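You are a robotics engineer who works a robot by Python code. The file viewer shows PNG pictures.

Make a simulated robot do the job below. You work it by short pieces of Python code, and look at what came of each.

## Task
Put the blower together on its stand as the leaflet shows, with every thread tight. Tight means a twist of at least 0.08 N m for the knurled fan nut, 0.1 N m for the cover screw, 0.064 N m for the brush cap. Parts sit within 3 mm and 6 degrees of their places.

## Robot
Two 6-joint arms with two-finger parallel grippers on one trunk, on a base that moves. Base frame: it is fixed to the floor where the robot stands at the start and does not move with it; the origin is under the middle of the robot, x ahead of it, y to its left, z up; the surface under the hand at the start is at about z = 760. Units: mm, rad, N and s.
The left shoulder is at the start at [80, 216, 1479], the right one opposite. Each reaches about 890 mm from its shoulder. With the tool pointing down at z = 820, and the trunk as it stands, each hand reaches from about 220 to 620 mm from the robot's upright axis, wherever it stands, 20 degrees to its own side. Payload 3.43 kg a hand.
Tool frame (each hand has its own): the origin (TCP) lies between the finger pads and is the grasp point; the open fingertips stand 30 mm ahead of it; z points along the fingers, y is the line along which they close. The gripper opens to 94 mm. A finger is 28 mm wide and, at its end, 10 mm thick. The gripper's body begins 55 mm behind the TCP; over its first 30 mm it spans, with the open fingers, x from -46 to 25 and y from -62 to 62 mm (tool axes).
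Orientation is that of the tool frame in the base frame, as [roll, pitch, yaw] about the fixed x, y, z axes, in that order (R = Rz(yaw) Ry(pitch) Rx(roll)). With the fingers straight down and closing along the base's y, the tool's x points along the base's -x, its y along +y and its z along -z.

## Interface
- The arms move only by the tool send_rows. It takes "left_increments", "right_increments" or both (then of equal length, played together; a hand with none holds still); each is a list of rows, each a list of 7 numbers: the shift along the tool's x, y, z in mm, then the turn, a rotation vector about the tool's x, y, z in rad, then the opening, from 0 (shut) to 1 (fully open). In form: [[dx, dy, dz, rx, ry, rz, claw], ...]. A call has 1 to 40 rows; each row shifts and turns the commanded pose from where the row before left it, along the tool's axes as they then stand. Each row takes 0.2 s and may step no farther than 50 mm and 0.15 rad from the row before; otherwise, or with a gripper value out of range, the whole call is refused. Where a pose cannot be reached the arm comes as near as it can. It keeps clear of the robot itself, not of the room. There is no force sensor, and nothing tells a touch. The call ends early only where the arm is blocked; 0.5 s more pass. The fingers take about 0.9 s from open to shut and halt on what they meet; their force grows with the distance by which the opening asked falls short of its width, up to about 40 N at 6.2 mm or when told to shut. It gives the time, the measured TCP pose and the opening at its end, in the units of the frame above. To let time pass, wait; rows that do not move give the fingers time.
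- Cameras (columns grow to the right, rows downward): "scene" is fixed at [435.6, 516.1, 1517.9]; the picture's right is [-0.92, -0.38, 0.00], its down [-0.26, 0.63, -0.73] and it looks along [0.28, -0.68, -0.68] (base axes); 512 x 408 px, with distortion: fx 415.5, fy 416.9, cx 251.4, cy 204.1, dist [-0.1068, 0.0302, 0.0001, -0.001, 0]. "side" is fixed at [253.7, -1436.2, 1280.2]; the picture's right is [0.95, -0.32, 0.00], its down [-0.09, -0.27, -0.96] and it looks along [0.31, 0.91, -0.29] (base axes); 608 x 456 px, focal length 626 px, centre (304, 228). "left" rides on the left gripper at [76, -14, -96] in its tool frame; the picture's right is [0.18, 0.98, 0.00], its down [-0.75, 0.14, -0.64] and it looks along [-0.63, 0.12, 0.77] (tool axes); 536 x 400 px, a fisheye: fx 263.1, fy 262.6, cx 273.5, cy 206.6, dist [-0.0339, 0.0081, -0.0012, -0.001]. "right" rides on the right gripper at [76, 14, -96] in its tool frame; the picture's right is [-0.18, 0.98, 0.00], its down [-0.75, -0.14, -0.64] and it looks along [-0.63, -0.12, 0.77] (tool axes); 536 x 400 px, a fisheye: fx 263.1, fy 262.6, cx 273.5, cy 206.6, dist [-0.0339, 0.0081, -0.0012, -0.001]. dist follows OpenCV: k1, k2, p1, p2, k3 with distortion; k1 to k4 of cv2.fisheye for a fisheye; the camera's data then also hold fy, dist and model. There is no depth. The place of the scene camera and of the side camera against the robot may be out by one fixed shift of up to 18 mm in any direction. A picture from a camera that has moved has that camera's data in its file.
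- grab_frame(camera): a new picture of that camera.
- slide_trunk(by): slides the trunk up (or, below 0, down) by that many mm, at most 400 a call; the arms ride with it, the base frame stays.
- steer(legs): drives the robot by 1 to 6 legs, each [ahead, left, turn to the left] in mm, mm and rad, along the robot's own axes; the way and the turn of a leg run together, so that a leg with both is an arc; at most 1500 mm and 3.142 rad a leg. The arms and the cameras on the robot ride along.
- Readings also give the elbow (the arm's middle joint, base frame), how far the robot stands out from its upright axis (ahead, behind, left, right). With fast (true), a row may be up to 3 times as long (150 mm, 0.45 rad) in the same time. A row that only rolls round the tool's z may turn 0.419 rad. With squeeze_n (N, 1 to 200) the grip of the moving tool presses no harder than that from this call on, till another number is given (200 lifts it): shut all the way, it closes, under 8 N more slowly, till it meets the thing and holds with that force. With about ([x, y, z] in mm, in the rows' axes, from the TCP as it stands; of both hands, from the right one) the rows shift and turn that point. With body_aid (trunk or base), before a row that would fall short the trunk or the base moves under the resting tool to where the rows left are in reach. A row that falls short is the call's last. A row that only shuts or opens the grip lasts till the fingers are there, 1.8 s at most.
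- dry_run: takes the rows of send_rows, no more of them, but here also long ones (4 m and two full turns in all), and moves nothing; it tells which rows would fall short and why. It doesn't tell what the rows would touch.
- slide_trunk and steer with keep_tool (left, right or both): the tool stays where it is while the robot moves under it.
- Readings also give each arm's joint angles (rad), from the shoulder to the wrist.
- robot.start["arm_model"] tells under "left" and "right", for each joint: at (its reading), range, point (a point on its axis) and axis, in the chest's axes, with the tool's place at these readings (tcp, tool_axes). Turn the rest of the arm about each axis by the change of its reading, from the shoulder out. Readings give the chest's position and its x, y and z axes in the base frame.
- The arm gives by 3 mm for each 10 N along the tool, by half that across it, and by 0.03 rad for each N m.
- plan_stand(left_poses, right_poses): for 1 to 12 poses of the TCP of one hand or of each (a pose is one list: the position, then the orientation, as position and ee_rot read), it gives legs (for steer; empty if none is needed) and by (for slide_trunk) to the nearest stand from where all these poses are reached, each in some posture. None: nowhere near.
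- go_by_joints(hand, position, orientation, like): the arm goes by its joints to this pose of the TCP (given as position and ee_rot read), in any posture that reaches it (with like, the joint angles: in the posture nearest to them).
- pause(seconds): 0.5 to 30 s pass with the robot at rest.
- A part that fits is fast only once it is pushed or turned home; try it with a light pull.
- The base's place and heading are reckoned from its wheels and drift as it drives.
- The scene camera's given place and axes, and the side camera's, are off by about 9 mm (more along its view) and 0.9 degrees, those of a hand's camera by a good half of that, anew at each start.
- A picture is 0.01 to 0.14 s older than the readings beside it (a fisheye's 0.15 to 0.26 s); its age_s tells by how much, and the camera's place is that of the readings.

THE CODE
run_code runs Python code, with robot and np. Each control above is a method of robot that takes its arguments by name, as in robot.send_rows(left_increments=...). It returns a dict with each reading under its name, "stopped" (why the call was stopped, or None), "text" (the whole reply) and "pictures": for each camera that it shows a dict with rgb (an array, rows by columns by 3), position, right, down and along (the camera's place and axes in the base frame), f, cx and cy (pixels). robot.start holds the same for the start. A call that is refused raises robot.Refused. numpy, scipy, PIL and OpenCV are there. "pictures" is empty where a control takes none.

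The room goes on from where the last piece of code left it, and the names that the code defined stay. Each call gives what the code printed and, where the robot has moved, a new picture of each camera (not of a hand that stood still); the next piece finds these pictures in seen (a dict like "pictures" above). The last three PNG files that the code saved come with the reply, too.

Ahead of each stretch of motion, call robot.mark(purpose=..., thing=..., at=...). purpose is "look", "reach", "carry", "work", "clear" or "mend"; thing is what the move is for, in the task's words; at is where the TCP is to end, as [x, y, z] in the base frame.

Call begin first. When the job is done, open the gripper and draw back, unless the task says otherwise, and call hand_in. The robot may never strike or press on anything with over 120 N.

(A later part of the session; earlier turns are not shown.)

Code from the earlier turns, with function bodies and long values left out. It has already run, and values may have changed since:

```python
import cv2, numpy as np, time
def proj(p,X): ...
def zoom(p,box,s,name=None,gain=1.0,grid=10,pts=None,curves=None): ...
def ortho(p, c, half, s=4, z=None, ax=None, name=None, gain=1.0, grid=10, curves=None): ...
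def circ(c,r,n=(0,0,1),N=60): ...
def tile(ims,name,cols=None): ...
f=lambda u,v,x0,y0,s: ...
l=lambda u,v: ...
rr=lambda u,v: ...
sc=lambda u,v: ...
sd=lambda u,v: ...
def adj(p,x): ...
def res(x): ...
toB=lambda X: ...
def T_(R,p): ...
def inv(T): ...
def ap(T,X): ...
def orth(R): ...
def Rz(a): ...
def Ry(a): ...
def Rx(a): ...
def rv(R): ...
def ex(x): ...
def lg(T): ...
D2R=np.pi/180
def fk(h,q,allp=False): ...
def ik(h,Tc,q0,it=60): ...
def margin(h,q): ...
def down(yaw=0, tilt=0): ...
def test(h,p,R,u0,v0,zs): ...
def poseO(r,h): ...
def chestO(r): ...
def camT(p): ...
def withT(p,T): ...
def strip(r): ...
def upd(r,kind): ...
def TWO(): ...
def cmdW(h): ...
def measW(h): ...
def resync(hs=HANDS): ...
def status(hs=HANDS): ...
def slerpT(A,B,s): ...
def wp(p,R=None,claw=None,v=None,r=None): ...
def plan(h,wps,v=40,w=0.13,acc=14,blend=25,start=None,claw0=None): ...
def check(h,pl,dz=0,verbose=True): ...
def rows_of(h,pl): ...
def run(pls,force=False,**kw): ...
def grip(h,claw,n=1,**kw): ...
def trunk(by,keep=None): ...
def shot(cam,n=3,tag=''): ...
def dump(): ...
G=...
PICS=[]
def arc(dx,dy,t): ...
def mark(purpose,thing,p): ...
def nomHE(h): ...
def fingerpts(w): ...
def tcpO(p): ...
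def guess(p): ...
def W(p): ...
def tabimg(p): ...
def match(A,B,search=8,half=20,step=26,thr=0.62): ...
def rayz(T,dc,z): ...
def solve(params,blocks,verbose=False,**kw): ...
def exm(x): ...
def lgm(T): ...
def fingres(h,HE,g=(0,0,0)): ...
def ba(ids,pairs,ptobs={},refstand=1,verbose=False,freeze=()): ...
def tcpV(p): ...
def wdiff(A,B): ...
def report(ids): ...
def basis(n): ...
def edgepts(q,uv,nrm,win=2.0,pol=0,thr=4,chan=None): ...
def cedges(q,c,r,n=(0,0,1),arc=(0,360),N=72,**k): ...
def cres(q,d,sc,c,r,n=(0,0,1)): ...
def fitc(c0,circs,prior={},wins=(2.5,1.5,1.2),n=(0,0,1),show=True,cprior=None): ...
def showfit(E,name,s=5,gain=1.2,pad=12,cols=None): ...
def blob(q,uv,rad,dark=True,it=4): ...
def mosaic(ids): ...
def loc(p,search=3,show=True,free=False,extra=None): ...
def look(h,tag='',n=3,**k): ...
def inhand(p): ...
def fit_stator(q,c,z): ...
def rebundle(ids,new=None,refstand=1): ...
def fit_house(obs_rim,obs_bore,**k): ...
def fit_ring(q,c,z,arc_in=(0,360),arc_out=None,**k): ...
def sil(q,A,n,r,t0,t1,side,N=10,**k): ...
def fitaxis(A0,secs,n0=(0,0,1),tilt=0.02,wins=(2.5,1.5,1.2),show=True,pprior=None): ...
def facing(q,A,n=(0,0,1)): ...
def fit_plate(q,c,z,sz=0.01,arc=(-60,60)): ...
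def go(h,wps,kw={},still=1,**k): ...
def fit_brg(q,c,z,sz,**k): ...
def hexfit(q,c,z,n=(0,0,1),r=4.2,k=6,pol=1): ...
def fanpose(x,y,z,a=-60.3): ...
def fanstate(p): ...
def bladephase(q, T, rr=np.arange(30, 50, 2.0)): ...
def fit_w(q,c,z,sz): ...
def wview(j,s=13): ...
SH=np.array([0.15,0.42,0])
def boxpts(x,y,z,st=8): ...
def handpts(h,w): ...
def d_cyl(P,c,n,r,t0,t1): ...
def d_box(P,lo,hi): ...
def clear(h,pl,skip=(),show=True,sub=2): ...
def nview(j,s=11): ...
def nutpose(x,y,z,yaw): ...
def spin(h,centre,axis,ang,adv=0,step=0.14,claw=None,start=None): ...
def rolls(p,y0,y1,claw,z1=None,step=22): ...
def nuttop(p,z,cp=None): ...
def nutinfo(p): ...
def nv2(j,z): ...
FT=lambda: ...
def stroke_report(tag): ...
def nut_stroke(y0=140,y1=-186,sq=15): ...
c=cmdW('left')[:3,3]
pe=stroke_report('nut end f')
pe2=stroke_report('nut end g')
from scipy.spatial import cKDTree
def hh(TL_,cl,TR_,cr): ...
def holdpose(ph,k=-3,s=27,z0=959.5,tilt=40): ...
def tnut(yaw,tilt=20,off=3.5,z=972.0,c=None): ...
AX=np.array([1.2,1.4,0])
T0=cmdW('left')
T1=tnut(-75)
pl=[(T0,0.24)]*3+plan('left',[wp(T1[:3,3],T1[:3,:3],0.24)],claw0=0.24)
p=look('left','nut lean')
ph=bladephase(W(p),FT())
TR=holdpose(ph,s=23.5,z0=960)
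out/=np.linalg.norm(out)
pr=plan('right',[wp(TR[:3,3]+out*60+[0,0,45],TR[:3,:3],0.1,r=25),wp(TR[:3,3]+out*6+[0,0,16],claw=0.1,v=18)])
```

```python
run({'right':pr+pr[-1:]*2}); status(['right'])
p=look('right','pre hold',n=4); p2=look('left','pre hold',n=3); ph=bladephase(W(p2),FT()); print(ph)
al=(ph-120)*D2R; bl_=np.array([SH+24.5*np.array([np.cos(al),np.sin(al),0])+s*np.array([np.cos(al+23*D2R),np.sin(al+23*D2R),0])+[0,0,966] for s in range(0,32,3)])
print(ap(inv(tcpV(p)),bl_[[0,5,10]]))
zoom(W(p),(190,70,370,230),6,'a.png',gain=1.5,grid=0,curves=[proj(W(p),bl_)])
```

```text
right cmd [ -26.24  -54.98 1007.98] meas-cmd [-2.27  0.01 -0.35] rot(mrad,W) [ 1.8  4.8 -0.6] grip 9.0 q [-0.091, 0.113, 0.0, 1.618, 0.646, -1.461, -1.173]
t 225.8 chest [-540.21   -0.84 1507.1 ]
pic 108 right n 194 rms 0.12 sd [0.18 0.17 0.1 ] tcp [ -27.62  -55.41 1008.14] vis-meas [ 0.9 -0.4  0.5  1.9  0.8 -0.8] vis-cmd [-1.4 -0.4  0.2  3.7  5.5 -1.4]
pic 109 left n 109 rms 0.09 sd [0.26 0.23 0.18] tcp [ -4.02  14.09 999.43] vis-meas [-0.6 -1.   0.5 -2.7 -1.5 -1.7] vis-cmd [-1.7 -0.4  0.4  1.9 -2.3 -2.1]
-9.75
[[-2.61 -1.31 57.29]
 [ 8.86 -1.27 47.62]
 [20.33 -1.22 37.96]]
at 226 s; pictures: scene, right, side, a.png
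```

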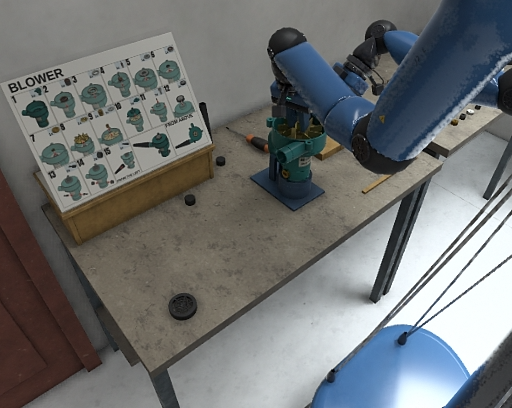

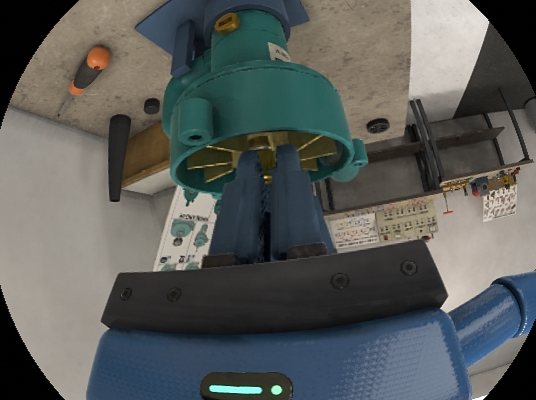

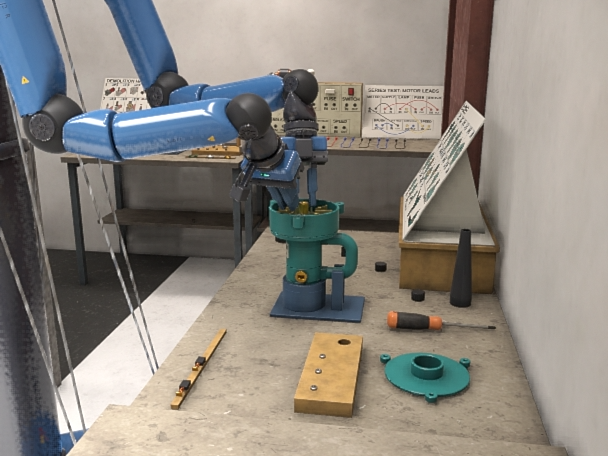

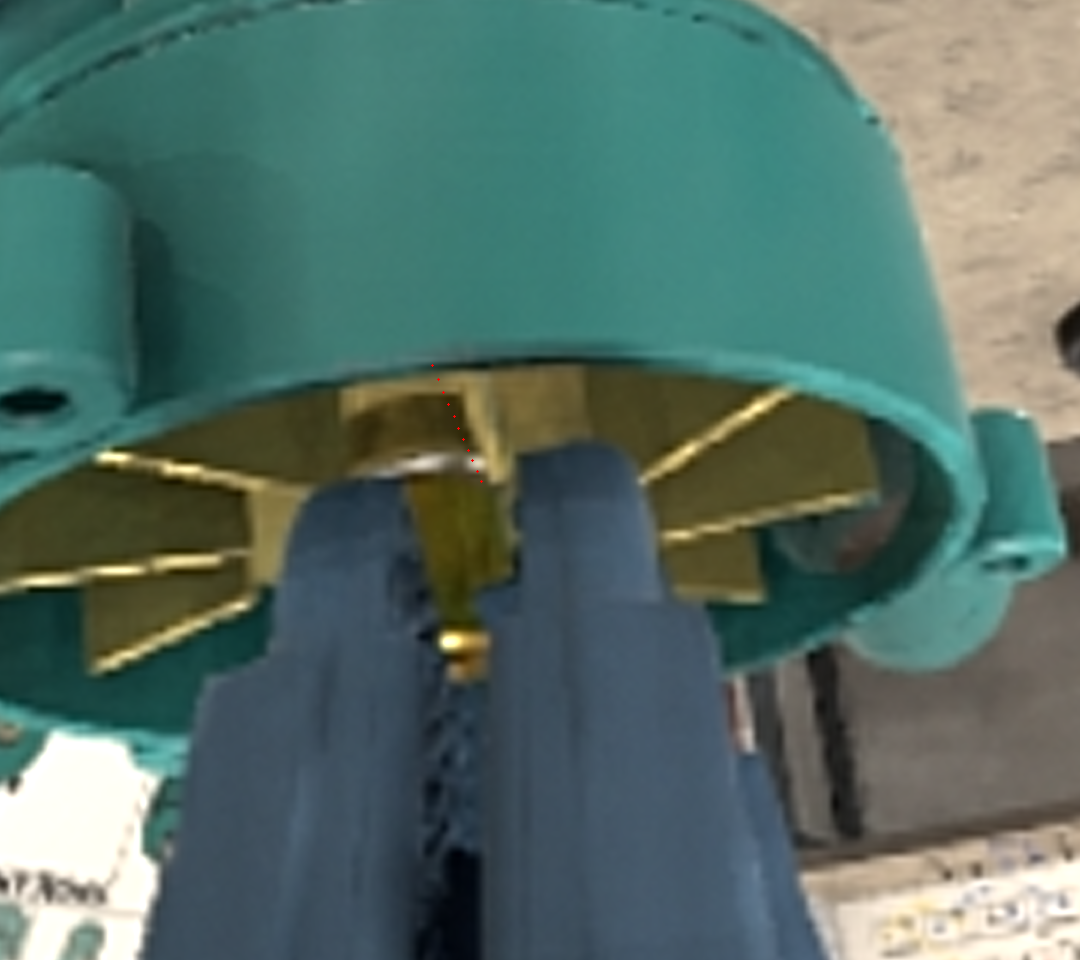

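View /workdir/runs/start0

```text
277M	/workdir/runs/start0
608K	/workdir/runs/start0/a.png
976K	/workdir/runs/start0/b.png
816K	/workdir/runs/start0/c.png
8.0K	/workdir/runs/start0/lib.py
4.0K	/workdir/runs/start0/lib10.py
4.0K	/workdir/runs/start0/lib2.py
8.0K	/workdir/runs/start0/lib3.py
8.0K	/workdir/runs/start0/lib4.py
4.0K	/workdir/runs/start0/lib5.py
4.0K	/workdir/runs/start0/lib6.py
4.0K	/workdir/runs/start0/lib7.py
4.0K	/workdir/runs/start0/lib8.py
4.0K	/workdir/runs/start0/lib9.py
4.0K	/workdir/runs/start0/now.json
200M	/workdir/runs/start0/pics
4.0K	/workdir/runs/start0/pics/000_left.json
292K	/workdir/runs/start0/pics/000_left.png
4.0K	/workdir/runs/start0/pics/000_right.json
280K	/workdir/runs/start0/pics/000_right.png
4.0K	/workdir/runs/start0/pics/000_scene.json
308K	/workdir/runs/start0/pics/000_scene.png
4.0K	/workdir/runs/start0/pics/000_side.json
392K	/workdir/runs/start0/pics/000_side.png
4.0K	/workdir/runs/start0/pics/001_left.json
292K	/workdir/runs/start0/pics/001_left.png
4.0K	/workdir/runs/start0/pics/001_right.json
280K	/workdir/runs/start0/pics/001_right.png
4.0K	/workdir/runs/start0/pics/001_scene.json
308K	/workdir/runs/start0/pics/001_scene.png
4.0K	/workdir/runs/start0/pics/001_side.json
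392K	/workdir/runs/start0/pics/001_side.png
4.0K	/workdir/runs/start0/pics/002_scene.json
308K	/workdir/runs/start0/pics/002_scene.png
4.0K	/workdir/runs/start0/pics/003_scene.json
308K	/workdir/runs/start0/pics/003_scene.png
4.0K	/workdir/runs/start0/pics/004_scene.json
308K	/workdir/runs/start0/pics/004_scene.png
4.0K	/workdir/runs/start0/pics/005_scene.json
308K	/workdir/runs/start0/pics/005_scene.png
4.0K	/workdir/runs/start0/pics/006_scene.json
308K	/workdir/runs/start0/pics/006_scene.png
4.0K	/workdir/runs/start0/pics/007_scene.json
308K	/workdir/runs/start0/pics/007_scene.png
4.0K	/workdir/runs/start0/pics/008_scene.json
308K	/workdir/runs/start0/pics/008_scene.png
4.0K	/workdir/runs/start0/pics/009_scene.json
308K	/workdir/runs/start0/pics/009_scene.png
4.0K	/workdir/runs/start0/pics/010_side.json
396K	/workdir/runs/start0/pics/010_side.png
4.0K	/workdir/runs/start0/pics/011_side.json
396K	/workdir/runs/start0/pics/011_side.png
4.0K	/workdir/runs/start0/pics/012_side.json
396K	/workdir/runs/start0/pics/012_side.png
4.0K	/workdir/runs/start0/pics/013_side.json
396K	/workdir/runs/start0/pics/013_side.png
4.0K	/workdir/runs/start0/pics/014_side.json
396K	/workdir/runs/start0/pics/014_side.png
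4.0K	/workdir/runs/start0/pics/015_side.json
396K	/workdir/runs/start0/pics/015_side.png
4.0K	/workdir/runs/start0/pics/016_side.json
396K	/workdir/runs/start0/pics/016_side.png
4.0K	/workdir/runs/start0/pics/017_side.json
396K	/workdir/runs/start0/pics/017_side.png
4.0K	/workdir/runs/start0/pics/018_left.json
296K	/workdir/runs/start0/pics/018_left.png
4.0K	/workdir/runs/start0/pics/019_left.json
292K	/workdir/runs/start0/pics/019_left.png
4.0K	/workdir/runs/start0/pics/020_left.json
292K	/workdir/runs/start0/pics/020_left.png
4.0K	/workdir/runs/start0/pics/021_left.json
288K	/workdir/runs/start0/pics/021_left.png
4.0K	/workdir/runs/start0/pics/022_left.json
296K	/workdir/runs/start0/pics/022_left.png
4.0K	/workdir/runs/start0/pics/023_left.json
292K	/workdir/runs/start0/pics/023_left.png
4.0K	/workdir/runs/start0/pics/024_left.json
296K	/workdir/runs/start0/pics/024_left.png
4.0K	/workdir/runs/start0/pics/025_left.json
292K	/workdir/runs/start0/pics/025_left.png
4.0K	/workdir/runs/start0/pics/026_right.json
280K	/workdir/runs/start0/pics/026_right.png
4.0K	/workdir/runs/start0/pics/027_right.json
284K	/workdir/runs/start0/pics/027_right.png
4.0K	/workdir/runs/start0/pics/028_right.json
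280K	/workdir/runs/start0/pics/028_right.png
4.0K	/workdir/runs/start0/pics/029_right.json
284K	/workdir/runs/start0/pics/029_right.png
4.0K	/workdir/runs/start0/pics/030_right.json
280K	/workdir/runs/start0/pics/030_right.png
4.0K	/workdir/runs/start0/pics/031_right.json
280K	/workdir/runs/start0/pics/031_right.png
4.0K	/workdir/runs/start0/pics/032_right.json
284K	/workdir/runs/start0/pics/032_right.png
4.0K	/workdir/runs/start0/pics/033_right.json
276K	/workdir/runs/start0/pics/033_right.png
4.0K	/workdir/runs/start0/pics/034_scene.json
308K	/workdir/runs/start0/pics/034_scene.png
4.0K	/workdir/runs/start0/pics/036_left.json
296K	/workdir/runs/start0/pics/036_left.png
4.0K	/workdir/runs/start0/pics/036_right.json
284K	/workdir/runs/start0/pics/036_right.png
4.0K	/workdir/runs/start0/pics/036_scene.json
308K	/workdir/runs/start0/pics/036_scene.png
4.0K	/workdir/runs/start0/pics/036_side.json
396K	/workdir/runs/start0/pics/036_side.png
4.0K	/workdir/runs/start0/pics/038_left.json
300K	/workdir/runs/start0/pics/038_left.png
4.0K	/workdir/runs/start0/pics/039_left.json
292K	/workdir/runs/start0/pics/039_left.png
4.0K	/workdir/runs/start0/pics/040_left.json
292K	/workdir/runs/start0/pics/040_left.png
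4.0K	/workdir/runs/start0/pics/041_right.json
288K	/workdir/runs/start0/pics/041_right.png
4.0K	/workdir/runs/start0/pics/042_right.json
288K	/workdir/runs/start0/pics/042_right.png
4.0K	/workdir/runs/start0/pics/043_right.json
284K	/workdir/runs/start0/pics/043_right.png
4.0K	/workdir/runs/start0/pics/044_scene.json
316K	/workdir/runs/start0/pics/044_scene.png
4.0K	/workdir/runs/start0/pics/045_scene.json
316K	/workdir/runs/start0/pics/045_scene.png
4.0K	/workdir/runs/start0/pics/046_scene.json
316K	/workdir/runs/start0/pics/046_scene.png
4.0K	/workdir/runs/start0/pics/047_side.json
400K	/workdir/runs/start0/pics/047_side.png
4.0K	/workdir/runs/start0/pics/048_side.json
400K	/workdir/runs/start0/pics/048_side.png
4.0K	/workdir/runs/start0/pics/049_side.json
400K	/workdir/runs/start0/pics/049_side.png
4.0K	/workdir/runs/start0/pics/050_left.json
296K	/workdir/runs/start0/pics/050_left.png
4.0K	/workdir/runs/start0/pics/050_right.json
288K	/workdir/runs/start0/pics/050_right.png
4.0K	/workdir/runs/start0/pics/050_scene.json
316K	/workdir/runs/start0/pics/050_scene.png
4.0K	/workdir/runs/start0/pics/050_side.json
400K	/workdir/runs/start0/pics/050_side.png
4.0K	/workdir/runs/start0/pics/052_left.json
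300K	/workdir/runs/start0/pics/052_left.png
4.0K	/workdir/runs/start0/pics/052_right.json
284K	/workdir/runs/start0/pics/052_right.png
4.0K	/workdir/runs/start0/pics/052_scene.json
316K	/workdir/runs/start0/pics/052_scene.png
4.0K	/workdir/runs/start0/pics/052_side.json
396K	/workdir/runs/start0/pics/052_side.png
4.0K	/workdir/runs/start0/pics/053_left.json
300K	/workdir/runs/start0/pics/053_left.png
4.0K	/workdir/runs/start0/pics/054_left.json
292K	/workdir/runs/start0/pics/054_left.png
4.0K	/workdir/runs/start0/pics/055_right.json
288K	/workdir/runs/start0/pics/055_right.png
4.0K	/workdir/runs/start0/pics/056_right.json
280K	/workdir/runs/start0/pics/056_right.png
4.0K	/workdir/runs/start0/pics/058_left.json
304K	/workdir/runs/start0/pics/058_left.png
4.0K	/workdir/runs/start0/pics/059_left.json
300K	/workdir/runs/start0/pics/059_left.png
4.0K	/workdir/runs/start0/pics/060_left.json
304K	/workdir/runs/start0/pics/060_left.png
4.0K	/workdir/runs/start0/pics/061_side.json
396K	/workdir/runs/start0/pics/061_side.png
4.0K	/workdir/runs/start0/pics/062_side.json
396K	/workdir/runs/start0/pics/062_side.png
4.0K	/workdir/runs/start0/pics/064_left.json
284K	/workdir/runs/start0/pics/064_left.png
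4.0K	/workdir/runs/start0/pics/065_left.json
284K	/workdir/runs/start0/pics/065_left.png
4.0K	/workdir/runs/start0/pics/066_left.json
280K	/workdir/runs/start0/pics/066_left.png
4.0K	/workdir/runs/start0/pics/067_scene.json
304K	/workdir/runs/start0/pics/067_scene.png
4.0K	/workdir/runs/start0/pics/068_scene.json
304K	/workdir/runs/start0/pics/068_scene.png
4.0K	/workdir/runs/start0/pics/069_side.json
388K	/workdir/runs/start0/pics/069_side.png
4.0K	/workdir/runs/start0/pics/070_side.json
388K	/workdir/runs/start0/pics/070_side.png
4.0K	/workdir/runs/start0/pics/071_left.json
280K	/workdir/runs/start0/pics/071_left.png
4.0K	/workdir/runs/start0/pics/071_right.json
< truncated lines 182-1151 >
296K	/workdir/runs/start0/pics/472_left.png
4.0K	/workdir/runs/start0/pics/473_left.json
300K	/workdir/runs/start0/pics/473_left.png
4.0K	/workdir/runs/start0/pics/474_left.json
296K	/workdir/runs/start0/pics/474_left.png
4.0K	/workdir/runs/start0/pics/475_left.json
300K	/workdir/runs/start0/pics/475_left.png
4.0K	/workdir/runs/start0/pics/475_right.json
284K	/workdir/runs/start0/pics/475_right.png
4.0K	/workdir/runs/start0/pics/475_scene.json
312K	/workdir/runs/start0/pics/475_scene.png
4.0K	/workdir/runs/start0/pics/475_side.json
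388K	/workdir/runs/start0/pics/475_side.png
4.0K	/workdir/runs/start0/pics/478_left.json
288K	/workdir/runs/start0/pics/478_left.png
4.0K	/workdir/runs/start0/pics/479_left.json
288K	/workdir/runs/start0/pics/479_left.png
4.0K	/workdir/runs/start0/pics/480_left.json
284K	/workdir/runs/start0/pics/480_left.png
4.0K	/workdir/runs/start0/pics/481_left.json
280K	/workdir/runs/start0/pics/481_left.png
4.0K	/workdir/runs/start0/pics/481_right.json
288K	/workdir/runs/start0/pics/481_right.png
4.0K	/workdir/runs/start0/pics/481_scene.json
312K	/workdir/runs/start0/pics/481_scene.png
4.0K	/workdir/runs/start0/pics/481_side.json
388K	/workdir/runs/start0/pics/481_side.png
4.0K	/workdir/runs/start0/pics/484_left.json
292K	/workdir/runs/start0/pics/484_left.png
4.0K	/workdir/runs/start0/pics/485_left.json
296K	/workdir/runs/start0/pics/485_left.png
4.0K	/workdir/runs/start0/pics/486_left.json
292K	/workdir/runs/start0/pics/486_left.png
4.0K	/workdir/runs/start0/pics/488_left.json
296K	/workdir/runs/start0/pics/488_left.png
4.0K	/workdir/runs/start0/pics/489_left.json
300K	/workdir/runs/start0/pics/489_left.png
4.0K	/workdir/runs/start0/pics/490_left.json
288K	/workdir/runs/start0/pics/490_left.png
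4.0K	/workdir/runs/start0/pics/491_left.json
300K	/workdir/runs/start0/pics/491_left.png
4.0K	/workdir/runs/start0/pics/491_right.json
292K	/workdir/runs/start0/pics/491_right.png
4.0K	/workdir/runs/start0/pics/491_scene.json
312K	/workdir/runs/start0/pics/491_scene.png
4.0K	/workdir/runs/start0/pics/491_side.json
388K	/workdir/runs/start0/pics/491_side.png
4.0K	/workdir/runs/start0/pics/493_left.json
284K	/workdir/runs/start0/pics/493_left.png
4.0K	/workdir/runs/start0/pics/494_left.json
284K	/workdir/runs/start0/pics/494_left.png
4.0K	/workdir/runs/start0/pics/497_left.json
292K	/workdir/runs/start0/pics/497_left.png
4.0K	/workdir/runs/start0/pics/498_left.json
296K	/workdir/runs/start0/pics/498_left.png
4.0K	/workdir/runs/start0/pics/500_left.json
292K	/workdir/runs/start0/pics/500_left.png
4.0K	/workdir/runs/start0/pics/501_left.json
292K	/workdir/runs/start0/pics/501_left.png
4.0K	/workdir/runs/start0/pics/502_left.json
292K	/workdir/runs/start0/pics/502_left.png
4.0K	/workdir/runs/start0/pics/502_right.json
292K	/workdir/runs/start0/pics/502_right.png
4.0K	/workdir/runs/start0/pics/502_scene.json
312K	/workdir/runs/start0/pics/502_scene.png
4.0K	/workdir/runs/start0/pics/502_side.json
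388K	/workdir/runs/start0/pics/502_side.png
4.0K	/workdir/runs/start0/pics/505_left.json
296K	/workdir/runs/start0/pics/505_left.png
4.0K	/workdir/runs/start0/pics/506_left.json
296K	/workdir/runs/start0/pics/506_left.png
4.0K	/workdir/runs/start0/pics/508_left.json
300K	/workdir/runs/start0/pics/508_left.png
4.0K	/workdir/runs/start0/pics/509_left.json
296K	/workdir/runs/start0/pics/509_left.png
4.0K	/workdir/runs/start0/pics/511_left.json
288K	/workdir/runs/start0/pics/511_left.png
4.0K	/workdir/runs/start0/pics/512_left.json
292K	/workdir/runs/start0/pics/512_left.png
4.0K	/workdir/runs/start0/pics/513_left.json
296K	/workdir/runs/start0/pics/513_left.png
4.0K	/workdir/runs/start0/pics/513_right.json
292K	/workdir/runs/start0/pics/513_right.png
4.0K	/workdir/runs/start0/pics/513_scene.json
312K	/workdir/runs/start0/pics/513_scene.png
4.0K	/workdir/runs/start0/pics/513_side.json
388K	/workdir/runs/start0/pics/513_side.png
4.0K	/workdir/runs/start0/pics/515_left.json
288K	/workdir/runs/start0/pics/515_left.png
4.0K	/workdir/runs/start0/pics/516_left.json
288K	/workdir/runs/start0/pics/516_left.png
4.0K	/workdir/runs/start0/pics/517_left.json
288K	/workdir/runs/start0/pics/517_left.png
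4.0K	/workdir/runs/start0/pics/517_right.json
292K	/workdir/runs/start0/pics/517_right.png
4.0K	/workdir/runs/start0/pics/517_scene.json
312K	/workdir/runs/start0/pics/517_scene.png
4.0K	/workdir/runs/start0/pics/517_side.json
388K	/workdir/runs/start0/pics/517_side.png
4.0K	/workdir/runs/start0/pics/520_left.json
292K	/workdir/runs/start0/pics/520_left.png
4.0K	/workdir/runs/start0/pics/521_left.json
292K	/workdir/runs/start0/pics/521_left.png
4.0K	/workdir/runs/start0/pics/523_left.json
296K	/workdir/runs/start0/pics/523_left.png
4.0K	/workdir/runs/start0/pics/524_left.json
292K	/workdir/runs/start0/pics/524_left.png
4.0K	/workdir/runs/start0/pics/526_left.json
288K	/workdir/runs/start0/pics/526_left.png
4.0K	/workdir/runs/start0/pics/527_left.json
292K	/workdir/runs/start0/pics/527_left.png
4.0K	/workdir/runs/start0/pics/528_left.json
296K	/workdir/runs/start0/pics/528_left.png
4.0K	/workdir/runs/start0/pics/528_right.json
284K	/workdir/runs/start0/pics/528_right.png
4.0K	/workdir/runs/start0/pics/528_scene.json
312K	/workdir/runs/start0/pics/528_scene.png
4.0K	/workdir/runs/start0/pics/528_side.json
388K	/workdir/runs/start0/pics/528_side.png
4.0K	/workdir/runs/start0/pics/530_left.json
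288K	/workdir/runs/start0/pics/530_left.png
4.0K	/workdir/runs/start0/pics/531_left.json
292K	/workdir/runs/start0/pics/531_left.png
4.0K	/workdir/runs/start0/pics/533_left.json
284K	/workdir/runs/start0/pics/533_left.png
4.0K	/workdir/runs/start0/pics/534_left.json
288K	/workdir/runs/start0/pics/534_left.png
4.0K	/workdir/runs/start0/pics/535_left.json
280K	/workdir/runs/start0/pics/535_left.png
4.0K	/workdir/runs/start0/pics/535_right.json
292K	/workdir/runs/start0/pics/535_right.png
4.0K	/workdir/runs/start0/pics/535_scene.json
312K	/workdir/runs/start0/pics/535_scene.png
4.0K	/workdir/runs/start0/pics/535_side.json
388K	/workdir/runs/start0/pics/535_side.png
4.0K	/workdir/runs/start0/pics/536_side.json
388K	/workdir/runs/start0/pics/536_side.png
4.0K	/workdir/runs/start0/pics/537_side.json
388K	/workdir/runs/start0/pics/537_side.png
4.0K	/workdir/runs/start0/pics/538_side.json
388K	/workdir/runs/start0/pics/538_side.png
4.0K	/workdir/runs/start0/pics/539_side.json
388K	/workdir/runs/start0/pics/539_side.png
4.0K	/workdir/runs/start0/pics/541_left.json
284K	/workdir/runs/start0/pics/541_left.png
4.0K	/workdir/runs/start0/pics/542_left.json
276K	/workdir/runs/start0/pics/542_left.png
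4.0K	/workdir/runs/start0/pics/543_left.json
284K	/workdir/runs/start0/pics/543_left.png
4.0K	/workdir/runs/start0/pics/545_left.json
284K	/workdir/runs/start0/pics/545_left.png
4.0K	/workdir/runs/start0/pics/545_right.json
288K	/workdir/runs/start0/pics/545_right.png
4.0K	/workdir/runs/start0/pics/545_scene.json
308K	/workdir/runs/start0/pics/545_scene.png
4.0K	/workdir/runs/start0/pics/545_side.json
388K	/workdir/runs/start0/pics/545_side.png
4.0K	/workdir/runs/start0/pics/547_right.json
276K	/workdir/runs/start0/pics/547_right.png
4.0K	/workdir/runs/start0/pics/548_right.json
292K	/workdir/runs/start0/pics/548_right.png
4.0K	/workdir/runs/start0/pics/549_right.json
280K	/workdir/runs/start0/pics/549_right.png
4.0K	/workdir/runs/start0/pics/550_right.json
284K	/workdir/runs/start0/pics/550_right.png
4.0K	/workdir/runs/start0/pics/551_left.json
284K	/workdir/runs/start0/pics/551_left.png
4.0K	/workdir/runs/start0/pics/552_left.json
276K	/workdir/runs/start0/pics/552_left.png
4.0K	/workdir/runs/start0/pics/553_left.json
276K	/workdir/runs/start0/pics/553_left.png
4.0K	/workdir/runs/start0/pics/554_left.json
284K	/workdir/runs/start0/pics/554_left.png
4.0K	/workdir/runs/start0/pics/554_right.json
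284K	/workdir/runs/start0/pics/554_right.png
4.0K	/workdir/runs/start0/pics/554_scene.json
308K	/workdir/runs/start0/pics/554_scene.png
4.0K	/workdir/runs/start0/pics/554_side.json
388K	/workdir/runs/start0/pics/554_side.png
0	/workdir/runs/start0/printed.txt
```

```python
import inspect
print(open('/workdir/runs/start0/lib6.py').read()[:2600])
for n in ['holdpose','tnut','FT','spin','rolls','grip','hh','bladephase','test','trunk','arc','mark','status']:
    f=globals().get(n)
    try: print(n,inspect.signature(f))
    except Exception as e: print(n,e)
status(); print(TR); print(out); print(AX)
print(cmdW('left'),cmdW('right'))
print(G.keys())
```

```text
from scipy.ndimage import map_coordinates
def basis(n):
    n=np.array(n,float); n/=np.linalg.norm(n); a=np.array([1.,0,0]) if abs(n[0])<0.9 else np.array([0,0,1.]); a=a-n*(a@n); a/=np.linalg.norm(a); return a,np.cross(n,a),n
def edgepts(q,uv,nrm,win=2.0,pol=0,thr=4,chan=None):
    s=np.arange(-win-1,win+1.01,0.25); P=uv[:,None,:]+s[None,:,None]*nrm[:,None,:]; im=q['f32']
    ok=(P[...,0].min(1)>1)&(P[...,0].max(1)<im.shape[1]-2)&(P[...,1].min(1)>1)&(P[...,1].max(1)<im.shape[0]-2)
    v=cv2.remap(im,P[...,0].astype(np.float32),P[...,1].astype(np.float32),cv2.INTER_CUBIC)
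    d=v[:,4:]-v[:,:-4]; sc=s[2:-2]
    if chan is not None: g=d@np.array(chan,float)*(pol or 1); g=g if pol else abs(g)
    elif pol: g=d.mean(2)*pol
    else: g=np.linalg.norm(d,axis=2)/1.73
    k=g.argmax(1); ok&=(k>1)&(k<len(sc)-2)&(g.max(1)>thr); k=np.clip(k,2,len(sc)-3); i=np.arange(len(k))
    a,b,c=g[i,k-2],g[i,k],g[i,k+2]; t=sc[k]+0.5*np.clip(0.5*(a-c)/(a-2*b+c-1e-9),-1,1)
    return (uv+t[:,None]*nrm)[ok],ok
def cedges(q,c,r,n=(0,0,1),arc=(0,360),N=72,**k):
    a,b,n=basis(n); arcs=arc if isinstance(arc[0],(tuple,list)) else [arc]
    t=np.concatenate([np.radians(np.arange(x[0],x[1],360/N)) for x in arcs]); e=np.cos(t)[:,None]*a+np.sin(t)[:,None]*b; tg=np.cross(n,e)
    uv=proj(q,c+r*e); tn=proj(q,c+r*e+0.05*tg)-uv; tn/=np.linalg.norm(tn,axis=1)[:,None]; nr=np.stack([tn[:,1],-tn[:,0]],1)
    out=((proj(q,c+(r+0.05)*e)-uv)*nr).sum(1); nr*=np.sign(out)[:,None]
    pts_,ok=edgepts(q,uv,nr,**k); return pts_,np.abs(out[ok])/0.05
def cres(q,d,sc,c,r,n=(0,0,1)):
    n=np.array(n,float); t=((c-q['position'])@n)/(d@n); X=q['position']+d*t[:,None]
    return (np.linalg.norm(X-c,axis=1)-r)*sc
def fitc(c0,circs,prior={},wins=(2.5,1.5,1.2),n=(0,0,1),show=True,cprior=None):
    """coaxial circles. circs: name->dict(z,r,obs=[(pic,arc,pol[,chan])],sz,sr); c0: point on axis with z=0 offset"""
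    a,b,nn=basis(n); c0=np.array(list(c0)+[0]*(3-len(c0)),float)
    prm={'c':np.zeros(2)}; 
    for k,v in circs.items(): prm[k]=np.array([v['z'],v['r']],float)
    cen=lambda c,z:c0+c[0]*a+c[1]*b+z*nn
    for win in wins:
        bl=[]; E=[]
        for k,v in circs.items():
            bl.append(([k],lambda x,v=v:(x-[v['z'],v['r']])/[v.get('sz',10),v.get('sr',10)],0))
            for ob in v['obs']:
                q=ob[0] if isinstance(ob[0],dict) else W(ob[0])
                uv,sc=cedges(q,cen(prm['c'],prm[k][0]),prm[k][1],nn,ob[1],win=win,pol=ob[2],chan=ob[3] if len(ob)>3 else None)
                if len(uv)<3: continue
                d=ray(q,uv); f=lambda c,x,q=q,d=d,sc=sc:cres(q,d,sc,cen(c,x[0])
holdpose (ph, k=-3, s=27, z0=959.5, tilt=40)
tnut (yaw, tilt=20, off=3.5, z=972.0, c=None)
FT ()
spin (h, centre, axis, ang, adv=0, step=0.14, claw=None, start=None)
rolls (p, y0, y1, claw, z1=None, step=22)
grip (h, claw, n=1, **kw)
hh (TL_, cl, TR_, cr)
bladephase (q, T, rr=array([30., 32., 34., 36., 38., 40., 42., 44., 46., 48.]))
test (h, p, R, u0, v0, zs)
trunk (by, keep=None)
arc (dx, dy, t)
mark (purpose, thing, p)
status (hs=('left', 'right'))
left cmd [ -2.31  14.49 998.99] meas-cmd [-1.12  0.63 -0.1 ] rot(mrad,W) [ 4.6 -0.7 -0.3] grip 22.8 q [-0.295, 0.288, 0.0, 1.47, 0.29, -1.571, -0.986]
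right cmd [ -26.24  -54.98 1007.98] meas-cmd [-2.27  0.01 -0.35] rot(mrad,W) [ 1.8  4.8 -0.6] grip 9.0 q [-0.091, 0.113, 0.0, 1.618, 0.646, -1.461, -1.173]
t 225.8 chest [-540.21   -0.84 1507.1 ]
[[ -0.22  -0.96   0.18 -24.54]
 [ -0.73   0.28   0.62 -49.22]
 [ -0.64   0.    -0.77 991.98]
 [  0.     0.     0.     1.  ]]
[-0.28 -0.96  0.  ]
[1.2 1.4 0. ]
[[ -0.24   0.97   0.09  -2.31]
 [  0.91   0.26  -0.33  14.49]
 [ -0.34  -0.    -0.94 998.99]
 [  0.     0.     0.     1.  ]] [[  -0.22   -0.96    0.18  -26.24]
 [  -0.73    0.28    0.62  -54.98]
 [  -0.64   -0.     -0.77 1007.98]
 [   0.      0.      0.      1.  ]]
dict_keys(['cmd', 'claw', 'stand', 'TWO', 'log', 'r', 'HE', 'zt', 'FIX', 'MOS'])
at 226 s; pictures: none, as the robot has not moved
```

View /workdir/runs/start0/pics/554_right.png

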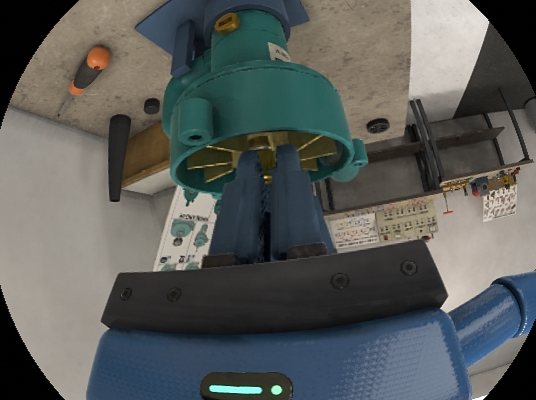

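View /workdir/runs/start0/pics/554_left.png

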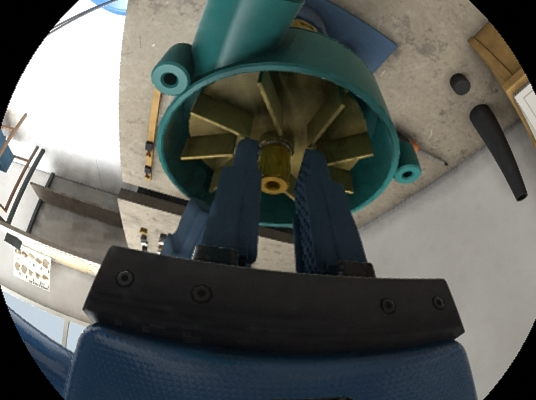

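View /workdir/runs/start0/pics/554_scene.png

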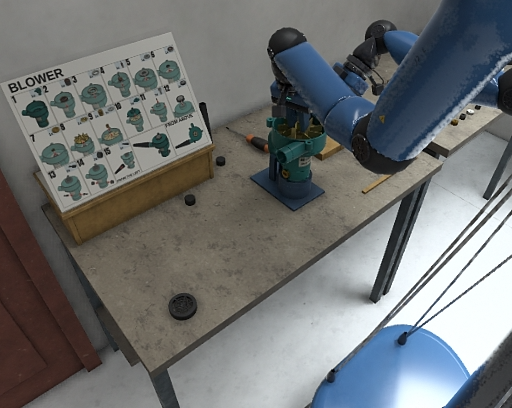

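View /workdir/runs/start0/a.png

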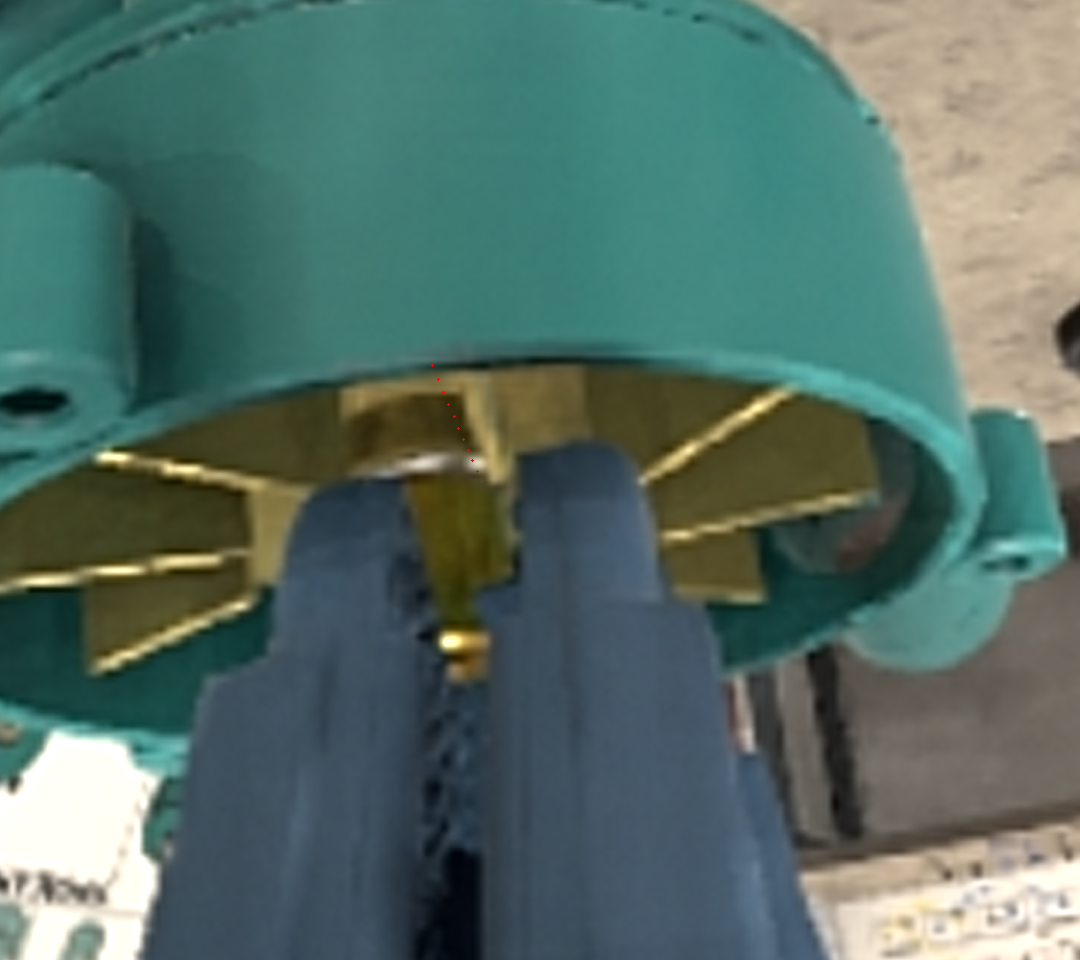

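```python
TR2=TR.copy(); TR2[:3,3]+=TR[:3,1]*0.8
mark('reach','fan blade (hold the fan still)',TR2[:3,3])
pl=plan('right',[wp(TR2[:3,3],TR2[:3,:3],0.1,v=8)])
print(hh(cmdW('left'),0.24,TR2,0.1))
run({'right':pl+[pl[-1]]})
status()
pr=look('right','on blade'); pl_=look('left','right on blade')
tile([zoom(pr,(180,100,360,220),5,gain=1.5,grid=0),zoom(pl_,(170,80,380,240),4,gain=1.5,grid=0)],'a.png')
```

```text
7.315178788985928
left cmd [ -2.31  14.49 998.99] meas-cmd [-1.12  0.63 -0.1 ] rot(mrad,W) [ 4.6 -0.7 -0.3] grip 22.8 q [-0.295, 0.288, 0.0, 1.471, 0.29, -1.571, -0.986]
right cmd [-25.31 -49.   991.98] meas-cmd [-1.2  -0.31 -0.35] rot(mrad,W) [ 0.6  4.3 -1.3] grip 9.0 q [-0.103, 0.119, 0.0, 1.564, 0.648, -1.414, -1.194]
t 226.7 chest [-540.08   -0.66 1507.1 ]
pic 110 right n 146 rms 0.1 sd [0.22 0.21 0.14] tcp [-26.55 -50.78 994.88] vis-meas [-0.1 -1.5  3.3  3.2  2.4 -0.3] vis-cmd [-1.2 -1.8  2.9  3.8  6.7 -1.6]
pic 111 left n 109 rms 0.08 sd [0.26 0.23 0.18] tcp [ -3.97  14.11 999.44] vis-meas [-0.5 -1.   0.5 -2.7 -1.4 -1.7] vis-cmd [-1.7 -0.4  0.4  1.9 -2.1 -2.1]
at 227 s; pictures: scene, right, side, a.png
```

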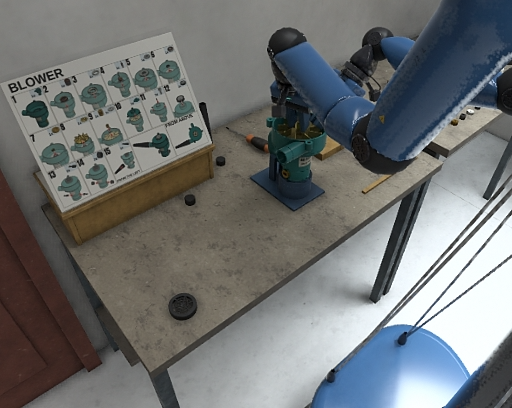

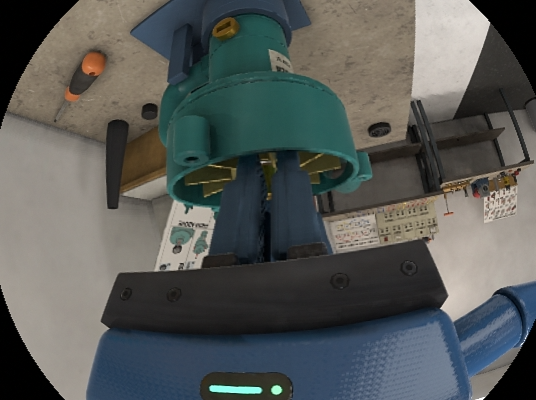

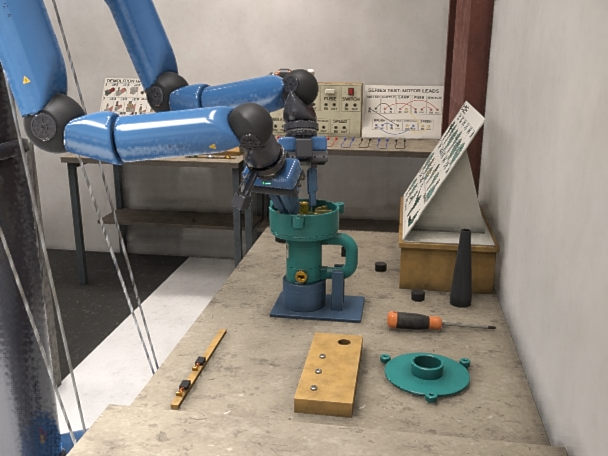

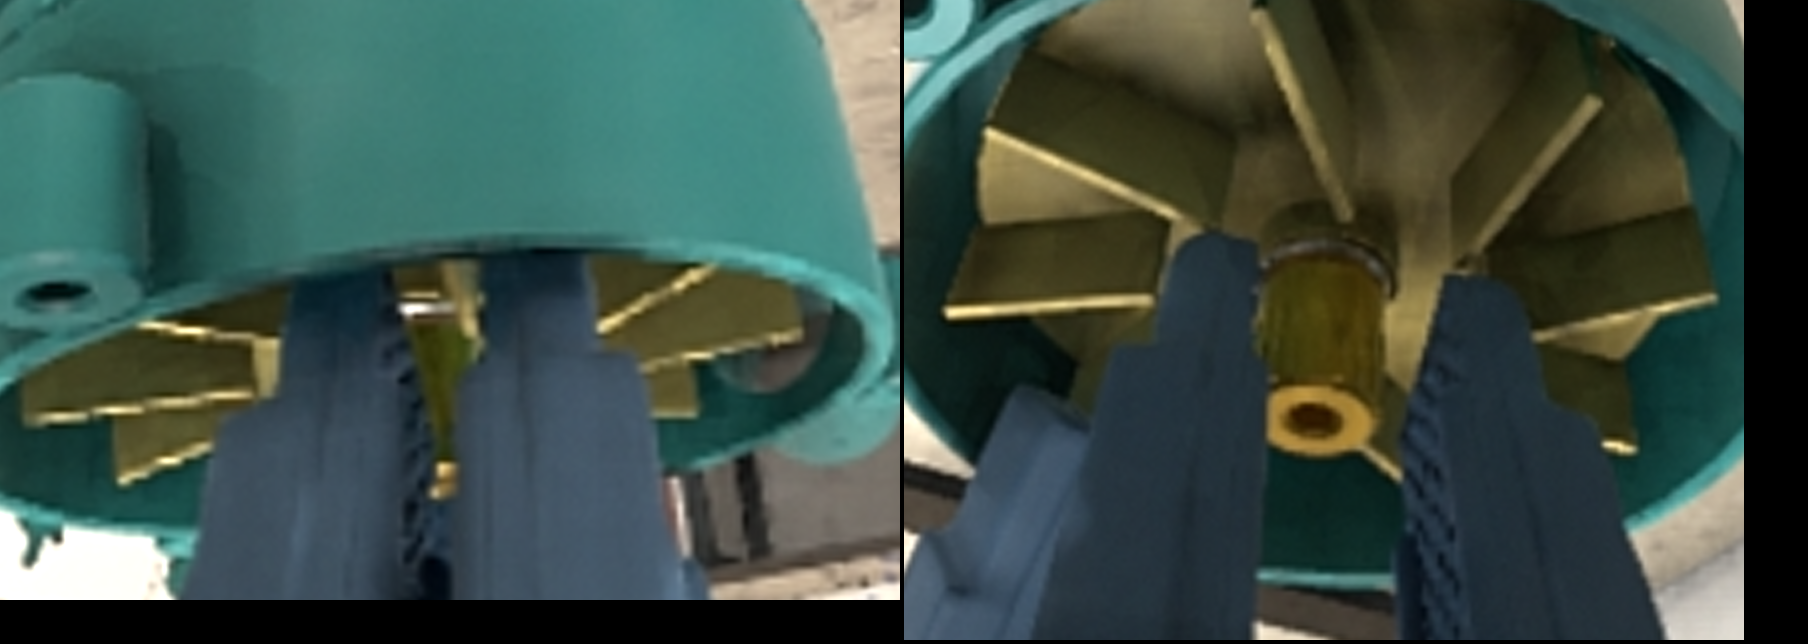

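```python
mark('work','knurled fan nut (tighten while the fan is held)',cmdW('left')[:3,3])
run({'left':[(cmdW('left'),0)]*1,'right':[(cmdW('right'),0)]*1},force=True,squeeze_n=24)
run({'left':[(cmdW('left'),0)]*2,'right':[(cmdW('right'),0)]*2},force=True)
status()
pr=look('right','blade pinched'); pl_=look('left','nut gripped')
print(bladephase(W(pl_),FT()))
tile([zoom(pr,(180,100,360,220),5,gain=1.5,grid=0),zoom(pl_,(170,80,380,240),4,gain=1.5,grid=0)],'a.png')
sp=spin('left',AX,(0,0,1),-70*D2R)
print(len(sp),[round(hh(T,0.18,cmdW('right'),0.02),1) for T,c in sp]); check('left',sp)
```

```text
left cmd [ -2.31  14.49 998.99] meas-cmd [-1.61  0.27  1.5 ] rot(mrad,W) [ 3.4 -0.1 -1.7] grip 16.4 q [-0.293, 0.288, 0.0, 1.471, 0.29, -1.571, -0.986]
right cmd [-25.31 -49.   991.98] meas-cmd [-0.98 -0.08 -0.75] rot(mrad,W) [-0.4 -2.7 -5.2] grip 0.9 q [-0.106, 0.115, 0.0, 1.566, 0.644, -1.407, -1.192]
t 228.6 chest [-540.35   -0.8  1507.1 ]
pic 112 right n 193 rms 0.1 sd [0.18 0.16 0.09] tcp [-26.02 -50.03 991.84] vis-meas [ 0.3 -0.9  0.6  2.1  2.1  0.8] vis-cmd [-0.7 -1.  -0.1  1.7 -0.7 -4.4]
pic 113 left n 112 rms 0.1 sd [0.26 0.2  0.16] tcp [ -4.09  14.71 999.61] vis-meas [-0.2 -0.  -0.9 -2.1 -1.7  0.3] vis-cmd [-1.8  0.2  0.6  1.2 -1.8 -1.4]
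-10.5
10 [np.float64(8.9), np.float64(10.8), np.float64(12.6), np.float64(14.8), np.float64(16.7), np.float64(16.1), np.float64(14.8), np.float64(13.6), np.float64(11.8), np.float64(11.0)]
left rows 10 worst margin,joint,row (np.float64(0.234), 5, 9) err 0.0 end q [-0.3   0.61  0.    0.95  0.28 -1.77 -2.2 ]
at 229 s; pictures: scene, right, left, side, a.png
```

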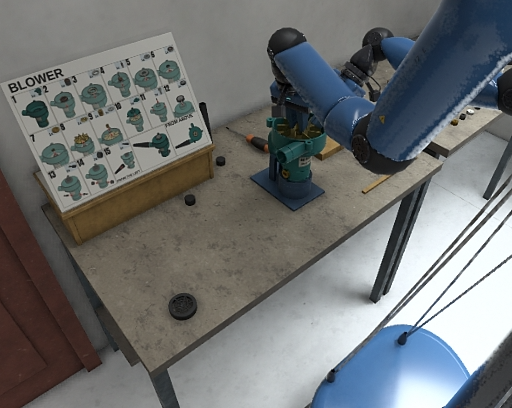

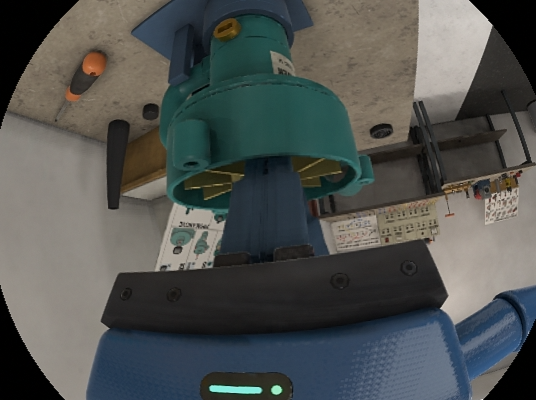

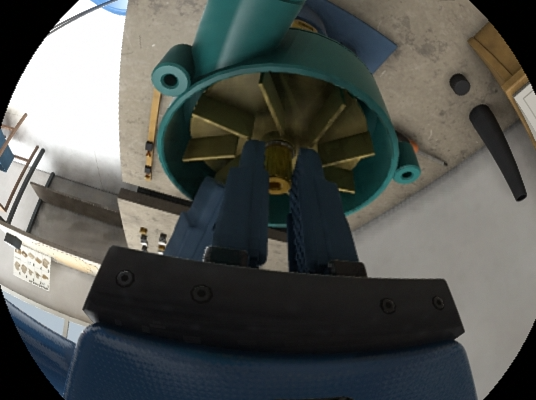

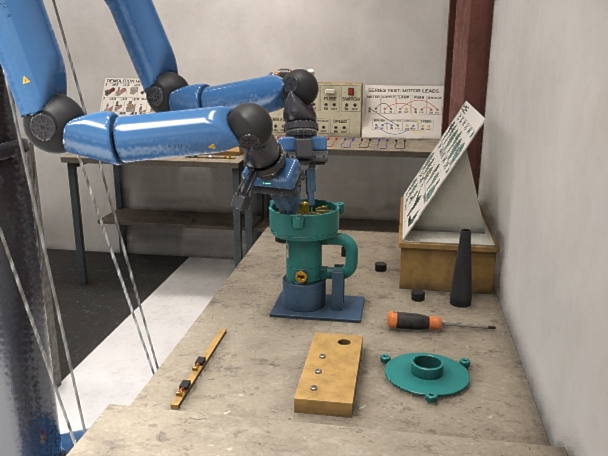

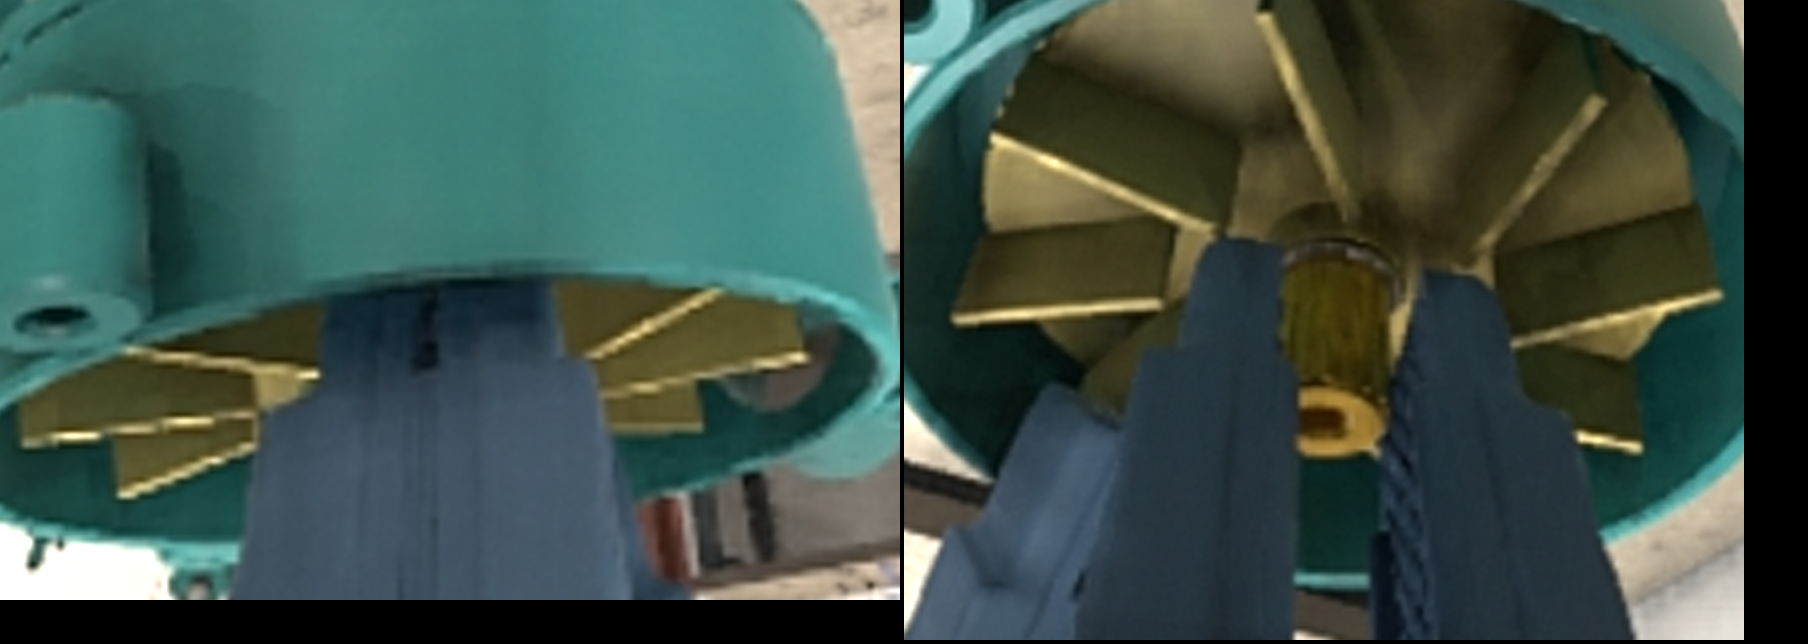

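```python
mark('work','knurled fan nut',sp[-1][0][:3,3])
run({'left':sp+[sp[-1]]*2})
status()
pr2=look('right','nut turned'); pl2=look('left','nut turned')
print(bladephase(W(pl2),FT()))
d=wdiff(tcpV(pr2),tcpV(pr)); print('right moved',d, 'tool frame', tcpV(pr)[:3,:3].T@d[:3])
tile([zoom(pr2,(180,100,360,220),5,gain=1.5,grid=0),zoom(pl2,(170,80,380,240),4,gain=1.5,grid=0)],'a.png')
```

```text
left cmd [ 12.3    9.17 998.99] meas-cmd [-1.92 -0.6   1.61] rot(mrad,W) [ 1.9 -0.   4. ] grip 16.6 q [-0.302, 0.6, 0.0, 0.976, 0.279, -1.784, -2.194]
right cmd [-25.31 -49.   991.98] meas-cmd [-1.74 -0.14 -0.25] rot(mrad,W) [ 2.1  2.3 -1.6] grip 0.9 q [-0.106, 0.115, 0.0, 1.566, 0.648, -1.408, -1.192]
t 231.1 chest [-539.98   -1.06 1507.  ]
pic 114 right n 195 rms 0.11 sd [0.17 0.16 0.09] tcp [-26.7  -49.58 991.81] vis-meas [ 0.3 -0.4  0.1  3.1  1.6 -2.5] vis-cmd [-1.4 -0.6 -0.2  5.2  3.8 -4.1]
pic 115 left n 102 rms 0.09 sd [0.2  0.17 0.14] tcp [ 11.1    8.73 999.87] vis-meas [ 0.7  0.2 -0.7 -1.6  2.1  1.7] vis-cmd [-1.2 -0.4  0.9  0.3  2.   5.6]
-12.75
right moved [-0.68  0.45 -0.03  3.57  4.49  0.32] tool frame [-0.16  0.78  0.18]
at 231 s; pictures: scene, left, side, a.png
```

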